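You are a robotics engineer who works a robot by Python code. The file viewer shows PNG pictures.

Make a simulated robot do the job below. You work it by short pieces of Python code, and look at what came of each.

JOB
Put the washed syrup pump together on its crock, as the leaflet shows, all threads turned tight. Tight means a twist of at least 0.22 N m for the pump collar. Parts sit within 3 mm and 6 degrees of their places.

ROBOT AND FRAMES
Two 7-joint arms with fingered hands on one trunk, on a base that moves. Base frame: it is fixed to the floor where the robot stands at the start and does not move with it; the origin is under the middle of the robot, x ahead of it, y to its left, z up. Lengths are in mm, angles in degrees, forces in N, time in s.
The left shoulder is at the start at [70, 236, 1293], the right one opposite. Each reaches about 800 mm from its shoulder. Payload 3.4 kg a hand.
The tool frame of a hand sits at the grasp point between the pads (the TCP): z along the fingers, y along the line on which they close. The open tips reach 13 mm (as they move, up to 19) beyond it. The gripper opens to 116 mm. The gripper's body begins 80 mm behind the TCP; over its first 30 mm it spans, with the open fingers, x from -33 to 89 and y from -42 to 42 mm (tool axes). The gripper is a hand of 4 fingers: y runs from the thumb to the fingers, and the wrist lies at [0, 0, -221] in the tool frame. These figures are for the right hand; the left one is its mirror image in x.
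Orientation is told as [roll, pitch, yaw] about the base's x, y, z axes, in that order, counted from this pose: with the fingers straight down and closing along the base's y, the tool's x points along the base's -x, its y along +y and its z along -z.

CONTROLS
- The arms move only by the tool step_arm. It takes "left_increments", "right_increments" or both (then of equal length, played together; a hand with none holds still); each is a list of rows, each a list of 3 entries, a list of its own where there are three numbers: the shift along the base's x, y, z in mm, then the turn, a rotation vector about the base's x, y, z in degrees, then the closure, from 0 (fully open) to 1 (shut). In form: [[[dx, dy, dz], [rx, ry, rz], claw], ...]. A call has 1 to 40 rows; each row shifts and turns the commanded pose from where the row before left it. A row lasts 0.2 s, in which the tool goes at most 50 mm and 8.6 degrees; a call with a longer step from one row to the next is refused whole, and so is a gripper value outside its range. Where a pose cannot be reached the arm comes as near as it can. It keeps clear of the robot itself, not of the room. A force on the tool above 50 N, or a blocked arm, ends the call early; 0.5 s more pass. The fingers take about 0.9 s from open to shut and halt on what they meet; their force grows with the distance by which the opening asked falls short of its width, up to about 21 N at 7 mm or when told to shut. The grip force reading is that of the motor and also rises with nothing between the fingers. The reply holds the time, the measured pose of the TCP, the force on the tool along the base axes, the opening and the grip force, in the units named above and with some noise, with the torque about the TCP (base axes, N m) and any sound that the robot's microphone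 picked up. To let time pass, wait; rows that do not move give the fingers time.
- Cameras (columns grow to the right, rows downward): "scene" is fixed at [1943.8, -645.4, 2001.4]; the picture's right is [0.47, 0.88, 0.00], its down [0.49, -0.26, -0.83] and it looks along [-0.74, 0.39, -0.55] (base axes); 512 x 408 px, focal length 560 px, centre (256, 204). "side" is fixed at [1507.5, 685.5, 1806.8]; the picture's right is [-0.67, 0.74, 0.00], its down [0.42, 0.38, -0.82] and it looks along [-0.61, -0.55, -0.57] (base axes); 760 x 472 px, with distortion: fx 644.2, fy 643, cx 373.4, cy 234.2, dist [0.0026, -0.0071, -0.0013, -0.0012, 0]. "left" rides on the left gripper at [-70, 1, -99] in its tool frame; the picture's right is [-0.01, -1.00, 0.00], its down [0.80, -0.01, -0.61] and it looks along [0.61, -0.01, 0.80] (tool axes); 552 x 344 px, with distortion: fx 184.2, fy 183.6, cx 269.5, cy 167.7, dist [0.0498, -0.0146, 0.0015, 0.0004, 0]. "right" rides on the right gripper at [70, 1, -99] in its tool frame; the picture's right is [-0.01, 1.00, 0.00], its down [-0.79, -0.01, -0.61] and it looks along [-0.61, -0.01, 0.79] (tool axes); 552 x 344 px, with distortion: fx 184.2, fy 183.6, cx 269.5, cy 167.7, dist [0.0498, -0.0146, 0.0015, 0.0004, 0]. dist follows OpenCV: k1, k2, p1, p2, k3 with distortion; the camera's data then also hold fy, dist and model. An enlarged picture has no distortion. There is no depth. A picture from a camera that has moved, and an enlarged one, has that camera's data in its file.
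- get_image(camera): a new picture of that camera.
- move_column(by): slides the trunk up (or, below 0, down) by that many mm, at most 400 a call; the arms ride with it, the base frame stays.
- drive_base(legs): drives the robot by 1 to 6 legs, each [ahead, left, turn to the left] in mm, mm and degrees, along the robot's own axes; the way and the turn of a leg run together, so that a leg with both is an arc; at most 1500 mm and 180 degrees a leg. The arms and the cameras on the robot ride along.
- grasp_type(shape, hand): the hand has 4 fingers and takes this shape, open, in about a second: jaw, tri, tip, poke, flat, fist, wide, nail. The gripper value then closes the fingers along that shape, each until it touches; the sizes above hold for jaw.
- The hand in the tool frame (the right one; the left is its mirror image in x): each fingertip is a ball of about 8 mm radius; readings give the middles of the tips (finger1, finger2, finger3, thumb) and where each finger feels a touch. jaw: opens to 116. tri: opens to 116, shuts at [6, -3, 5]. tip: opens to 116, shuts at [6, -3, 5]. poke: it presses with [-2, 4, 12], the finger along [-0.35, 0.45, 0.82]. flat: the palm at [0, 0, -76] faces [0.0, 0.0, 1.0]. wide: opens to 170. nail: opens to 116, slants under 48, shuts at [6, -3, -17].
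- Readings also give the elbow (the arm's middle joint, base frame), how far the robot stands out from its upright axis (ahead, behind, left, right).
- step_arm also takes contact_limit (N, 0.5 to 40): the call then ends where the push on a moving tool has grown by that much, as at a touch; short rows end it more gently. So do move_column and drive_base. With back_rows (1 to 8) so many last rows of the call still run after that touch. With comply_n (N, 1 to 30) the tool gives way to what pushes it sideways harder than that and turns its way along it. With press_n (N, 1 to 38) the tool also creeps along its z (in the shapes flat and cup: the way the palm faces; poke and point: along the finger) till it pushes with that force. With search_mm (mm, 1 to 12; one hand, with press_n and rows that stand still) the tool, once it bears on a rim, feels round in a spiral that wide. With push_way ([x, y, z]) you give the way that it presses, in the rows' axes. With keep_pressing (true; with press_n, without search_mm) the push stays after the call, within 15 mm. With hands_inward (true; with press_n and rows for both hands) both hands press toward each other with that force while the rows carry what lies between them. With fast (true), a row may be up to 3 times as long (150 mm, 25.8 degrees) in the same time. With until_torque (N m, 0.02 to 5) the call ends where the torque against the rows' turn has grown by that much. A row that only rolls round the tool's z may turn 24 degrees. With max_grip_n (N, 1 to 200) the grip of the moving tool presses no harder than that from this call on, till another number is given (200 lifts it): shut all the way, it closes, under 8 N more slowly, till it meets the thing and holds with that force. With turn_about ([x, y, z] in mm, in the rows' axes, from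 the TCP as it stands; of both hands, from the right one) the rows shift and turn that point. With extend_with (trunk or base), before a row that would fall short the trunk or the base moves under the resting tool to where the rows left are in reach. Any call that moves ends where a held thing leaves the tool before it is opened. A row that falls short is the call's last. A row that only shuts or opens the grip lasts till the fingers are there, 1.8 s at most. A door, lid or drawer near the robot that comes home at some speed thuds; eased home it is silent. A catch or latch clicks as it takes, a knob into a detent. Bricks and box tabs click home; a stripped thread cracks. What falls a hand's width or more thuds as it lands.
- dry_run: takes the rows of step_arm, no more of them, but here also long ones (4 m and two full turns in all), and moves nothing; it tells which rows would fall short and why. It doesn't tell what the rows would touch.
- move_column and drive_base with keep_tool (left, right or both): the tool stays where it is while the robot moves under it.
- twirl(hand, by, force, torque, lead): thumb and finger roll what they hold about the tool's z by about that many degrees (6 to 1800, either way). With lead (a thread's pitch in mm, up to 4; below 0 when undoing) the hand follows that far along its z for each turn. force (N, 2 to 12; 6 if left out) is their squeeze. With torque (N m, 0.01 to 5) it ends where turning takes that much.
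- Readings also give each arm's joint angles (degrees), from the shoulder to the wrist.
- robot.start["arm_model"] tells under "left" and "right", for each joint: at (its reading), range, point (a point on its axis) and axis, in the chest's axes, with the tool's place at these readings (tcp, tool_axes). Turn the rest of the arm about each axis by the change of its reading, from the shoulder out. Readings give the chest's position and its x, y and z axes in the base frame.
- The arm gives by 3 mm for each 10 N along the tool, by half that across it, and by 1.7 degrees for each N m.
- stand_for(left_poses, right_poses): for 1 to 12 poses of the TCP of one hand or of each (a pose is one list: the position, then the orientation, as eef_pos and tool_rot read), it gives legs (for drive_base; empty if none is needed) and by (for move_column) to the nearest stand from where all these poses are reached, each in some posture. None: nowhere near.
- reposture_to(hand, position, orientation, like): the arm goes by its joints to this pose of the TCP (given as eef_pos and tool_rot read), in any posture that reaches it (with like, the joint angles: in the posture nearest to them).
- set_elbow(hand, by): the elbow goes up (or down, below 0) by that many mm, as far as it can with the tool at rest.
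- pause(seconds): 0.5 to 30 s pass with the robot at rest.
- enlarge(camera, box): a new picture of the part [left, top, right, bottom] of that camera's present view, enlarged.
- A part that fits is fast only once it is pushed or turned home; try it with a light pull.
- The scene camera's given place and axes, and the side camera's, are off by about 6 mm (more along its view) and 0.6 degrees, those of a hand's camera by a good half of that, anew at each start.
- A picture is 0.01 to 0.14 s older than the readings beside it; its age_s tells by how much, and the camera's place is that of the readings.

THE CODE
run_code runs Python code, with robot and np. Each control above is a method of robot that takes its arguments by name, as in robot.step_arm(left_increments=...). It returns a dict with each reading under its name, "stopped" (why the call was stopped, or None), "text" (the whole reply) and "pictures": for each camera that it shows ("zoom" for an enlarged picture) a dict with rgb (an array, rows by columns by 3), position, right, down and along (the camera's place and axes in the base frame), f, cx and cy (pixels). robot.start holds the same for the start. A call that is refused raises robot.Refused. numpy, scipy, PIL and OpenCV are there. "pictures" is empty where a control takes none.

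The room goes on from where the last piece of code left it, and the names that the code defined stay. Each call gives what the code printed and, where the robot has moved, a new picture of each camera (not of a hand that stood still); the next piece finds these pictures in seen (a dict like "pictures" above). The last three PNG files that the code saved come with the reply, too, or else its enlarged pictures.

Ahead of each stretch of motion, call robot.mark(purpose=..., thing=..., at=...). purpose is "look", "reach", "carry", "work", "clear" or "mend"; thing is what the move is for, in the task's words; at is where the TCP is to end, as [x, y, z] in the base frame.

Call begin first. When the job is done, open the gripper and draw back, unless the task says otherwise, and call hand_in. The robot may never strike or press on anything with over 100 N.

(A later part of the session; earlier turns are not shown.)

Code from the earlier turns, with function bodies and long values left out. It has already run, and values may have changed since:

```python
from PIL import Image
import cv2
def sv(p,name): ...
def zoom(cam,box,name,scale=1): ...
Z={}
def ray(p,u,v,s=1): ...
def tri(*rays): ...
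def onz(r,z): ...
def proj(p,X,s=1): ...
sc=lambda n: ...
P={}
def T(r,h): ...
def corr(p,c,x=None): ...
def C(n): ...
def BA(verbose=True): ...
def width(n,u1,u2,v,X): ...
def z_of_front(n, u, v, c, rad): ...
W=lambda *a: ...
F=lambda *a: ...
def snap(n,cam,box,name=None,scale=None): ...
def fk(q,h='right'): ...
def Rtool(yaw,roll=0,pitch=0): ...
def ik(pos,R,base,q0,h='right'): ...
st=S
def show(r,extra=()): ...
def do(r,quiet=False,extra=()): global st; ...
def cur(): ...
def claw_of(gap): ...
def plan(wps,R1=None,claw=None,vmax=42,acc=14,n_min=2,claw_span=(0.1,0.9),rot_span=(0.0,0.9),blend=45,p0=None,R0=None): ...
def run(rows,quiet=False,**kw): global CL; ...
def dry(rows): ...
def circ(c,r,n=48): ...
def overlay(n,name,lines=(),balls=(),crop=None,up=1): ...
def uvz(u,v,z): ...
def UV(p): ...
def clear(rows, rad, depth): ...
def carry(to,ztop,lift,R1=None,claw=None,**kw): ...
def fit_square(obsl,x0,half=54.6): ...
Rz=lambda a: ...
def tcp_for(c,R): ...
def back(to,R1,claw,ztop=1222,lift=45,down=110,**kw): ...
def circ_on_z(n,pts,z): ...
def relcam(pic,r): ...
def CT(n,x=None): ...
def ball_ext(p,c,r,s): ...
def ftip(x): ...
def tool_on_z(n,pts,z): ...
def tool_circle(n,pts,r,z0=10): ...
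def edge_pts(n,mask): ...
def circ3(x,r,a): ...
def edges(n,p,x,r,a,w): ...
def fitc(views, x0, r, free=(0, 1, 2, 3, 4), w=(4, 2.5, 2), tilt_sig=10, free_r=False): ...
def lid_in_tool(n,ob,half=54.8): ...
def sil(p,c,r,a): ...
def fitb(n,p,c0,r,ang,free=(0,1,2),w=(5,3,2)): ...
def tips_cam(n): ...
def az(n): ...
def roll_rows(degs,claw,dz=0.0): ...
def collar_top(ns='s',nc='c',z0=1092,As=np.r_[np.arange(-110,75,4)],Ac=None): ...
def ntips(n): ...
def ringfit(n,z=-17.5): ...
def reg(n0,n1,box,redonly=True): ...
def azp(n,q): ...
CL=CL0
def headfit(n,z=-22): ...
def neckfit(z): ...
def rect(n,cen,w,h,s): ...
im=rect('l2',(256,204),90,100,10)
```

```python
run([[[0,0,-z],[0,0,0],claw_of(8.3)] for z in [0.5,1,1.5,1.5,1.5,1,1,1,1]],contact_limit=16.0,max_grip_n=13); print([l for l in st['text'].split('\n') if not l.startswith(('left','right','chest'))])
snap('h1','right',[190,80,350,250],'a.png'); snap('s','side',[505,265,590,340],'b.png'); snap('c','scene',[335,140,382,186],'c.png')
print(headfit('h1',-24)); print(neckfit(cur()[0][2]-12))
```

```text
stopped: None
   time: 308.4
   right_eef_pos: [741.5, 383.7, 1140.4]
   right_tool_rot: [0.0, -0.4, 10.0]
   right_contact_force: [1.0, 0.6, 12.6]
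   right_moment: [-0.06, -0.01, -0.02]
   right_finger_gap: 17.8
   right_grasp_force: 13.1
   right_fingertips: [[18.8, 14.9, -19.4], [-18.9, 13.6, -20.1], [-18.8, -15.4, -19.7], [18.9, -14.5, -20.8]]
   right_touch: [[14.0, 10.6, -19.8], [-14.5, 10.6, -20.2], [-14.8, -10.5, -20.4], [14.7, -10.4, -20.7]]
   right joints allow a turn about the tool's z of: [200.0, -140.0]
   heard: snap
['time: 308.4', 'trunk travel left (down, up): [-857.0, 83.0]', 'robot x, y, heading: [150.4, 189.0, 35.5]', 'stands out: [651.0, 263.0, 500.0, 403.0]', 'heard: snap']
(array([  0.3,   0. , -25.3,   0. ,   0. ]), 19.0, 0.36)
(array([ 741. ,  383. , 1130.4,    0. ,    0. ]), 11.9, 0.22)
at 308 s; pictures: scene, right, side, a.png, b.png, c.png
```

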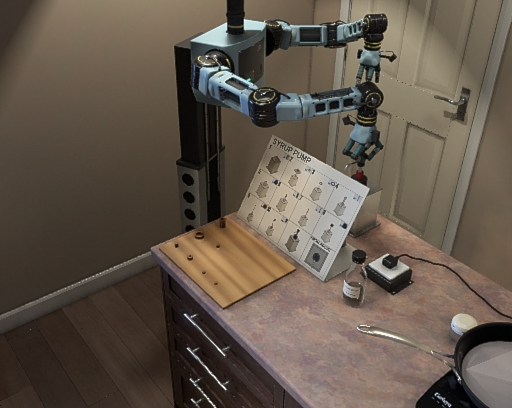

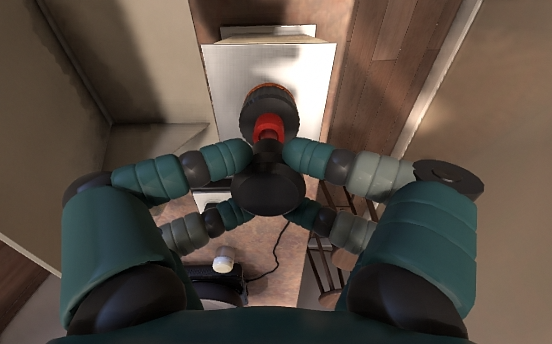

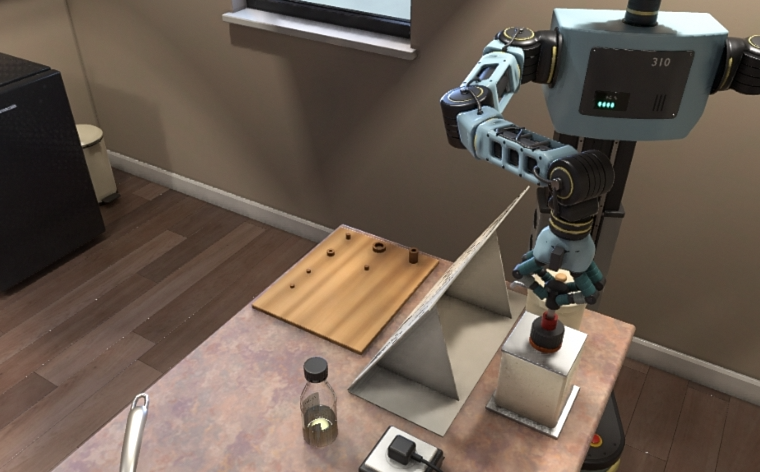

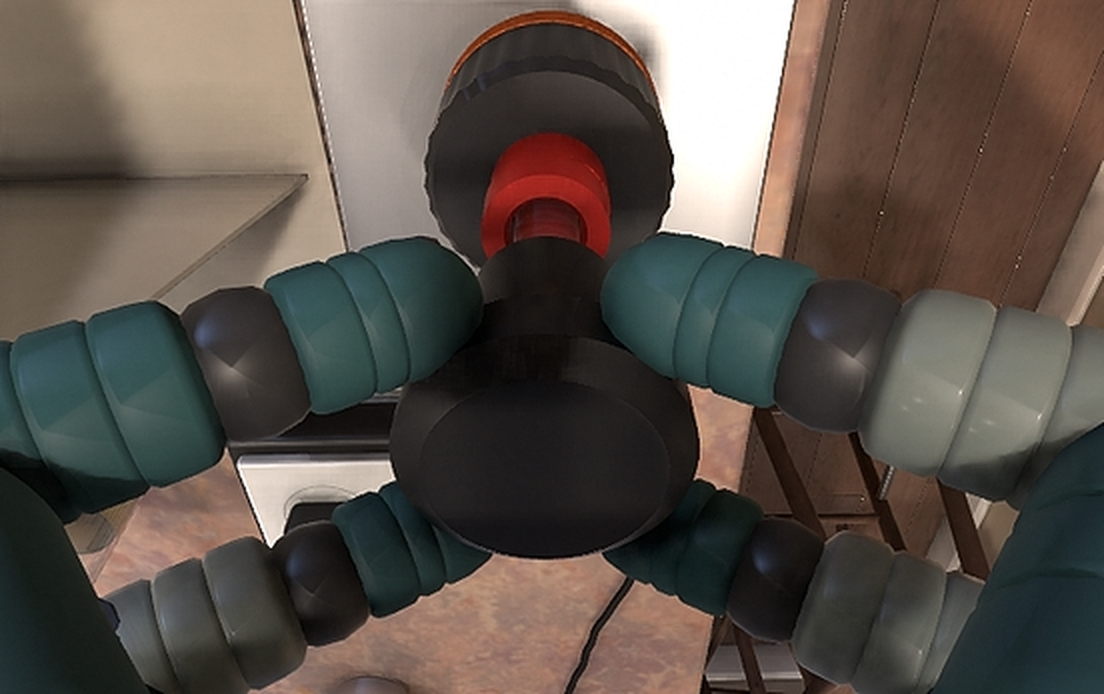

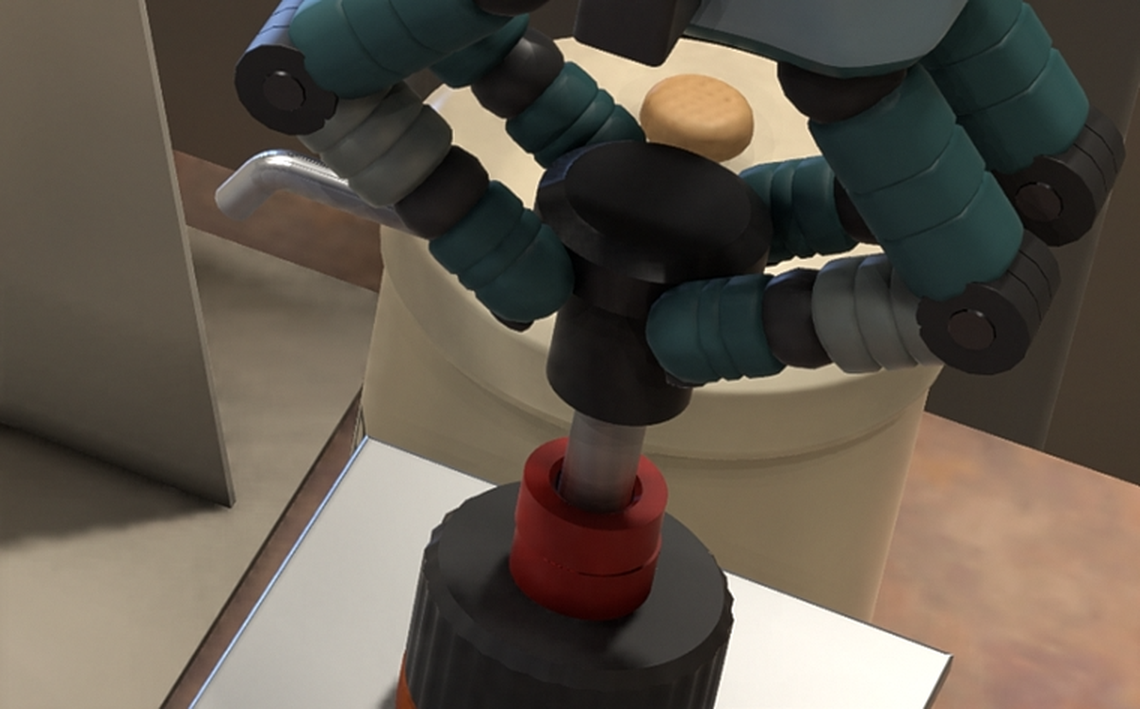

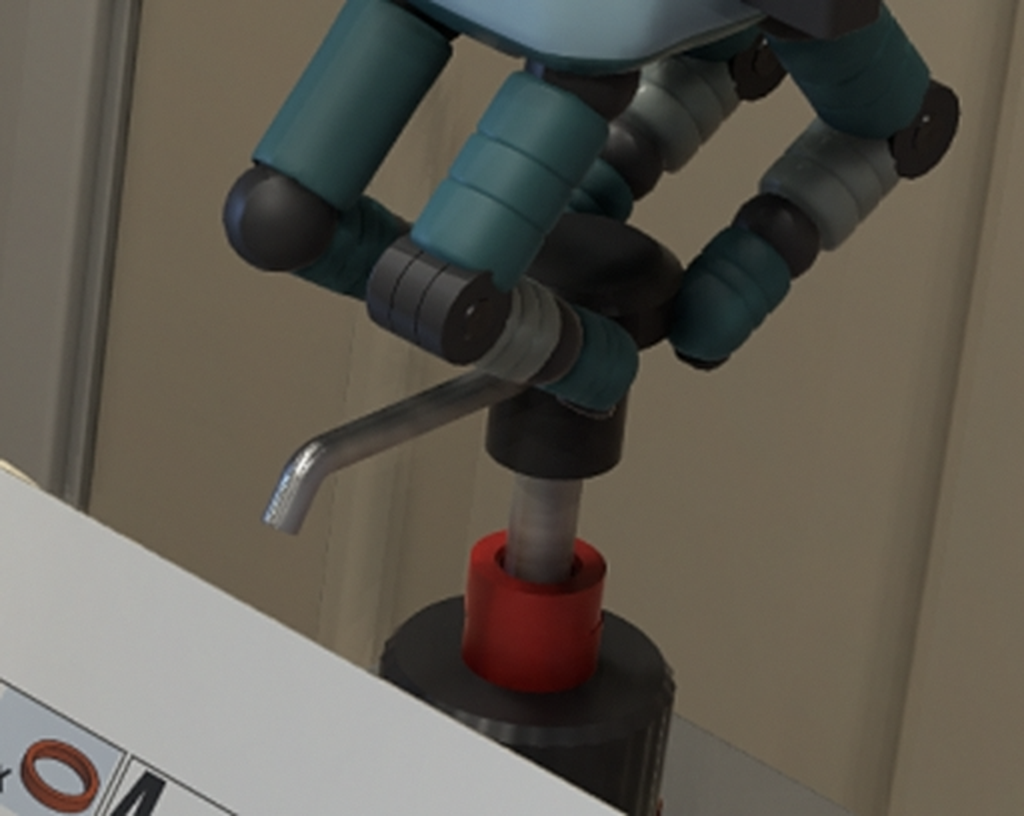

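```python
end=[665.,300.,1290.]
robot.mark(purpose='clear',thing='pump head',at=end)
pre=[[[0,0,3],[0,0,0],CL],[[0,0,3.5],[0,0,0],CL],[[0,0,0],[0,0,0],claw_of(26)],[[0,0,0],[0,0,0],claw_of(40)]]
p,R=cur(); p0=p+[0,0,1]
CL0=CL; CL=claw_of(40)
rows=pre+plan([[p0[0],p0[1],1265],end],None,0.0,vmax=30,acc=8,blend=50,claw_span=(0.35,1.0),p0=p0); CL=CL0
d=robot.dry_run(right_increments=rows); print(len(rows),d['text'],clear(rows,76,15))
if 'every row is in reach' in d['text']:
    run(rows,max_grip_n=200); print([l for l in st['text'].split('\n') if not l.startswith(('left','right','chest'))])
    snap('s','side',[490,265,610,385],'a.png'); snap('c','scene',[325,135,400,240],'b.png'); snap('h','right',[200,60,420,260],'c.png')
```

```text
15 every row is in reach
right fingertips at the last pose, as now bent (base frame): [[643.0, 311.0, 1308.0], [680.0, 316.0, 1309.0], [685.0, 288.0, 1309.0], [648.0, 281.0, 1309.0]] 64.4
stopped: None
   time: 312.7
   right_eef_pos: [666.0, 298.2, 1288.6]
   right_tool_rot: [0.0, -0.4, 10.1]
   right_contact_force: [0.5, -0.3, 0.5]
   right_moment: [0.0, -0.01, 0.01]
   right_finger_gap: 116.1
   right_grasp_force: 0.1
   right_fingertips: [[18.4, 65.9, 4.9], [-19.2, 65.6, 5.0], [-18.6, -64.7, 5.4], [18.8, -65.8, 4.4]]
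   right joints allow a turn about the tool's z of: [190.0, -150.0]
['time: 312.7', 'trunk travel left (down, up): [-857.0, 83.0]', 'robot x, y, heading: [150.4, 189.0, 35.5]', 'stands out: [573.0, 263.0, 499.0, 479.0]']
at 313 s; pictures: scene, right, side, a.png, b.png, c.png
```

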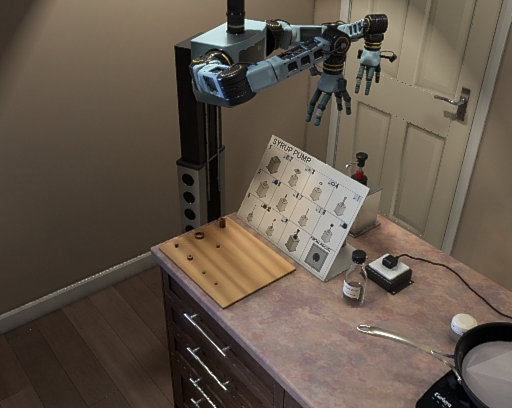

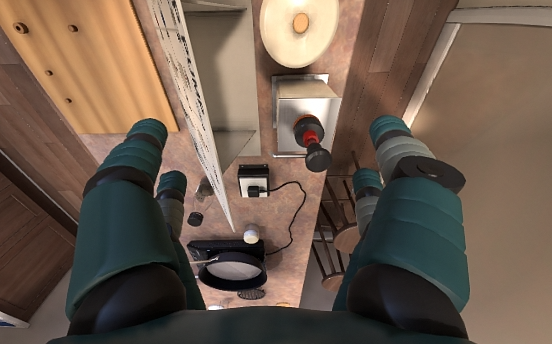

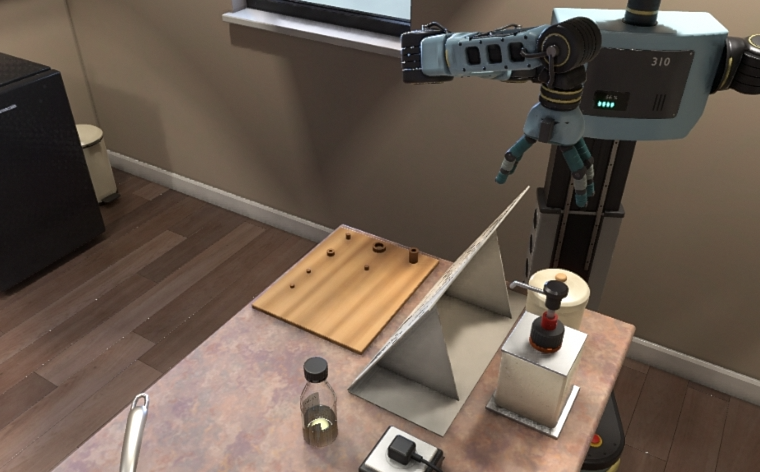

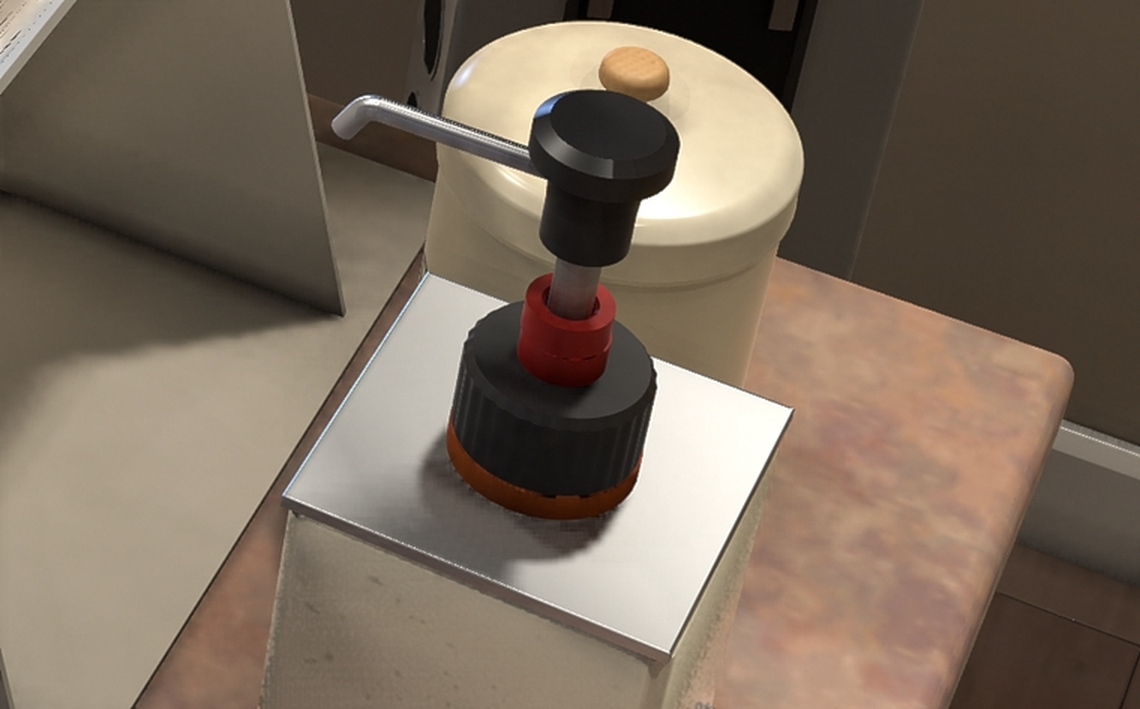

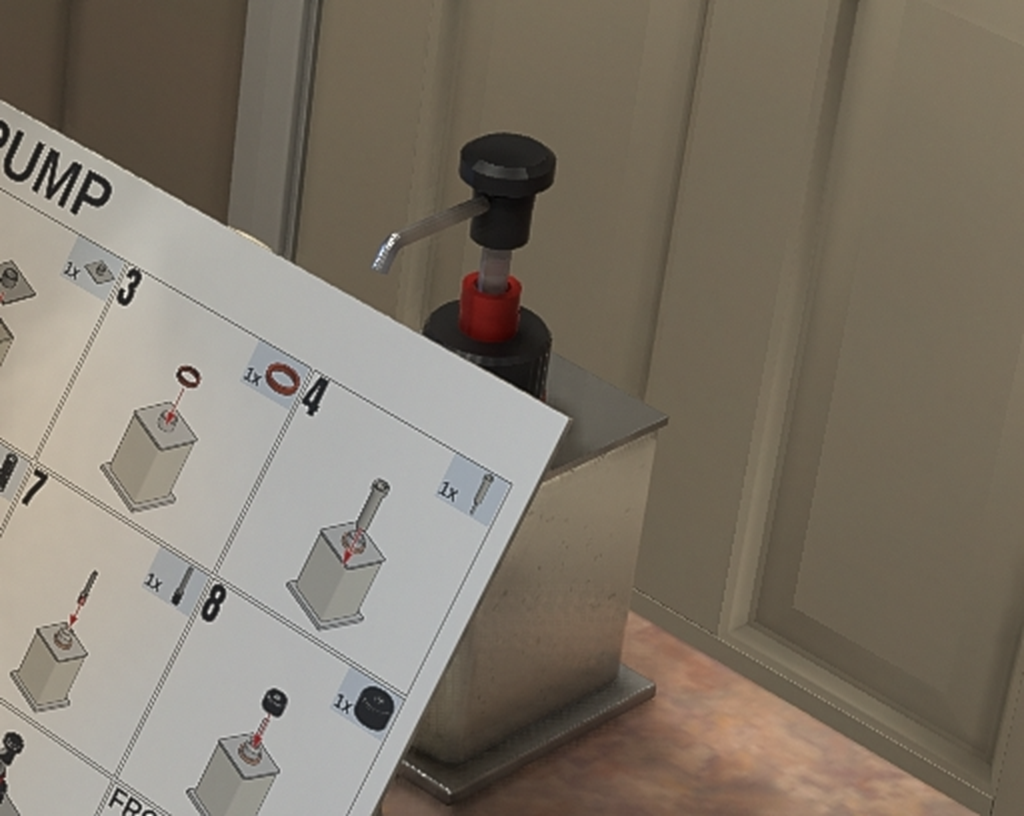

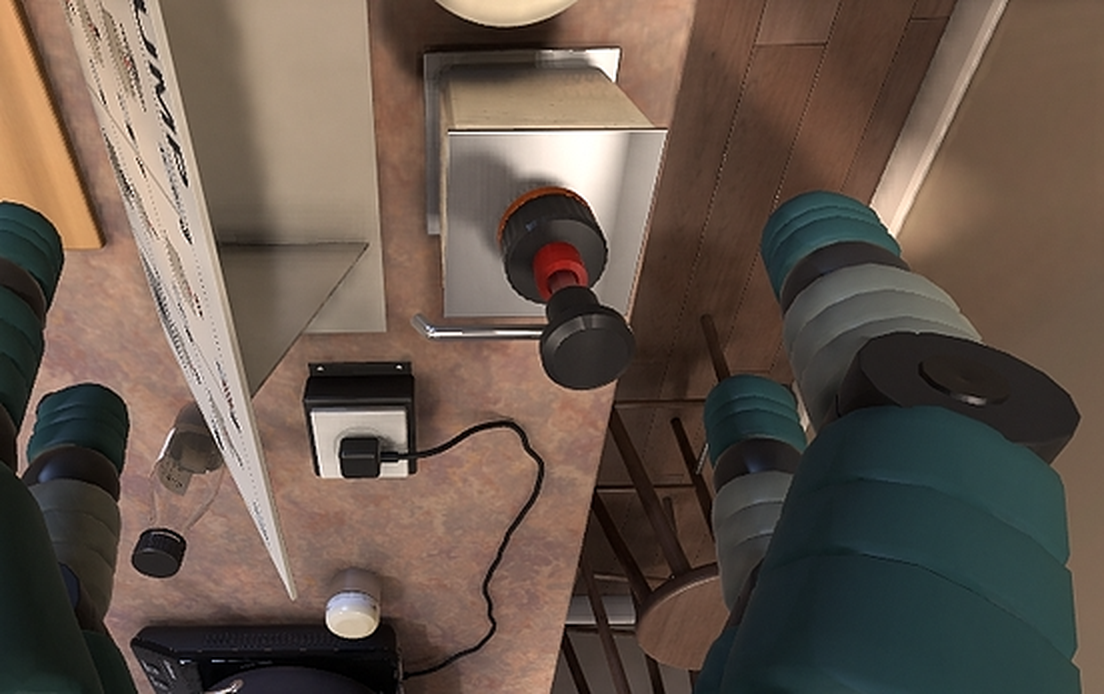

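```python
snap('s','side',[505,265,590,340]); snap('c','scene',[335,140,382,186])
print('neck bottom',neckfit(1130.5))
xt,rt,m=fitc([('s',C('s'),az('s')+np.arange(-180,180,6)),('c',C('c'),az('c')+np.arange(-180,180,6))],[741.5,383.3,1166.7,0,0],19,free=(0,1,2,3,4),w=(6,4,2)); print('cap',xt,m)
o=onz(ray(C('h'),432,331,2),1150.6); o2=onz(ray(C('h'),540,333,2),1150.6); print('spout azimuth',np.degrees(np.arctan2(*(o-o2)[1::-1])))
l1=onz(ray(C('h'),449,130,2),1052); l2=onz(ray(C('h'),666,129,2),1052); print('lid edge',np.degrees(np.arctan2(*(l1-l2)[1::-1])))
a=robot.start['pictures']['side']['rgb']; b=robot.get_image(camera='side')['pictures']['side']['rgb']
Image.fromarray(np.concatenate([a,b],0)).save('a.png')
a=robot.start['pictures']['scene']['rgb']; b=robot.get_image(camera='scene')['pictures']['scene']['rgb']
Image.fromarray(np.concatenate([a,b],1)).save('b.png')
```

```text
neck bottom (array([ 741.5,  383. , 1130.2,    0. ,    0. ]), 11.9, 0.19)
cap [ 741.1  382.7 1166.2    0.3   -0.9] 0.27
spout azimuth -82.09781270979794
lid edge -80.65302206092942
at 313 s; pictures: a.png, b.png
```

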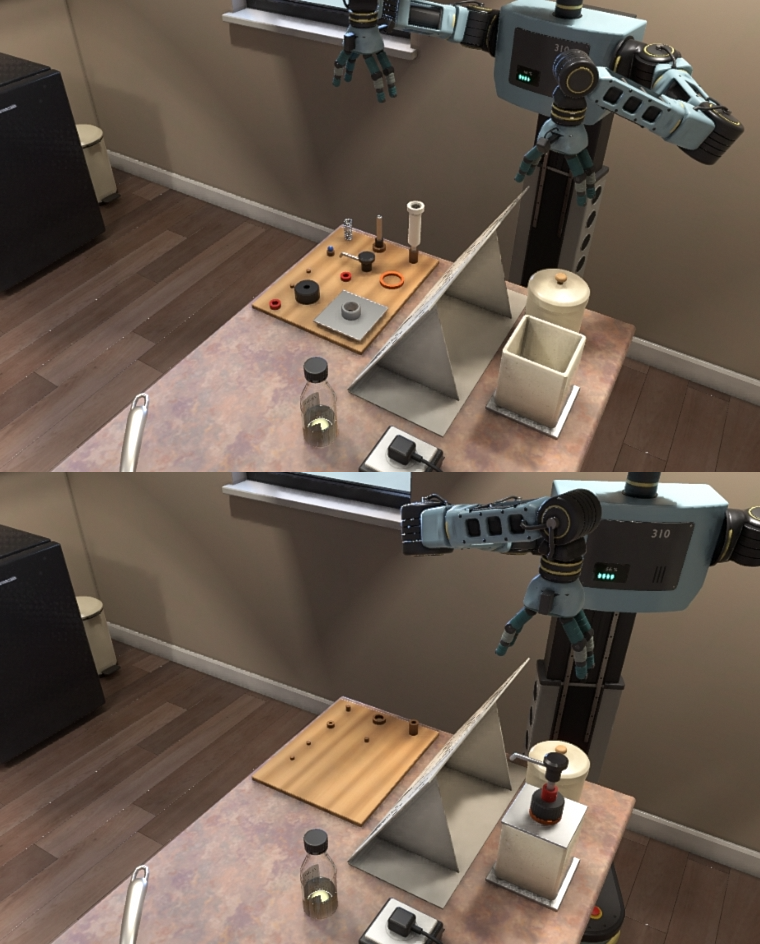

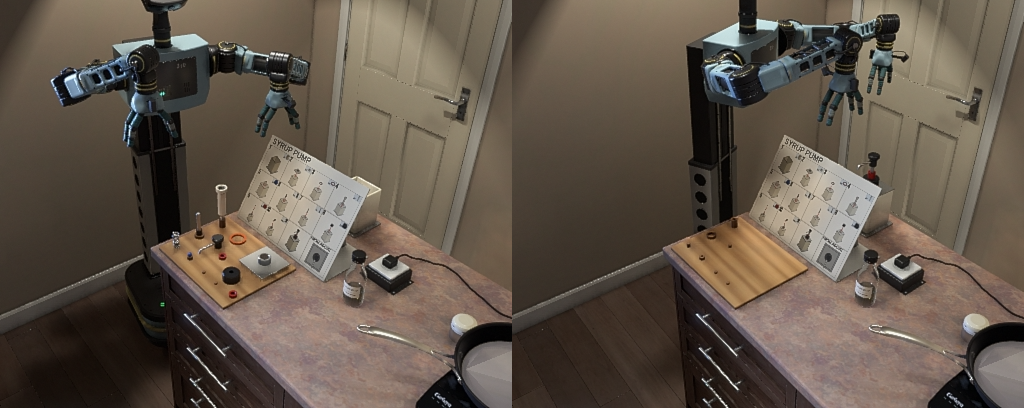

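Request:
hand_in()

```text
Handed in.
```

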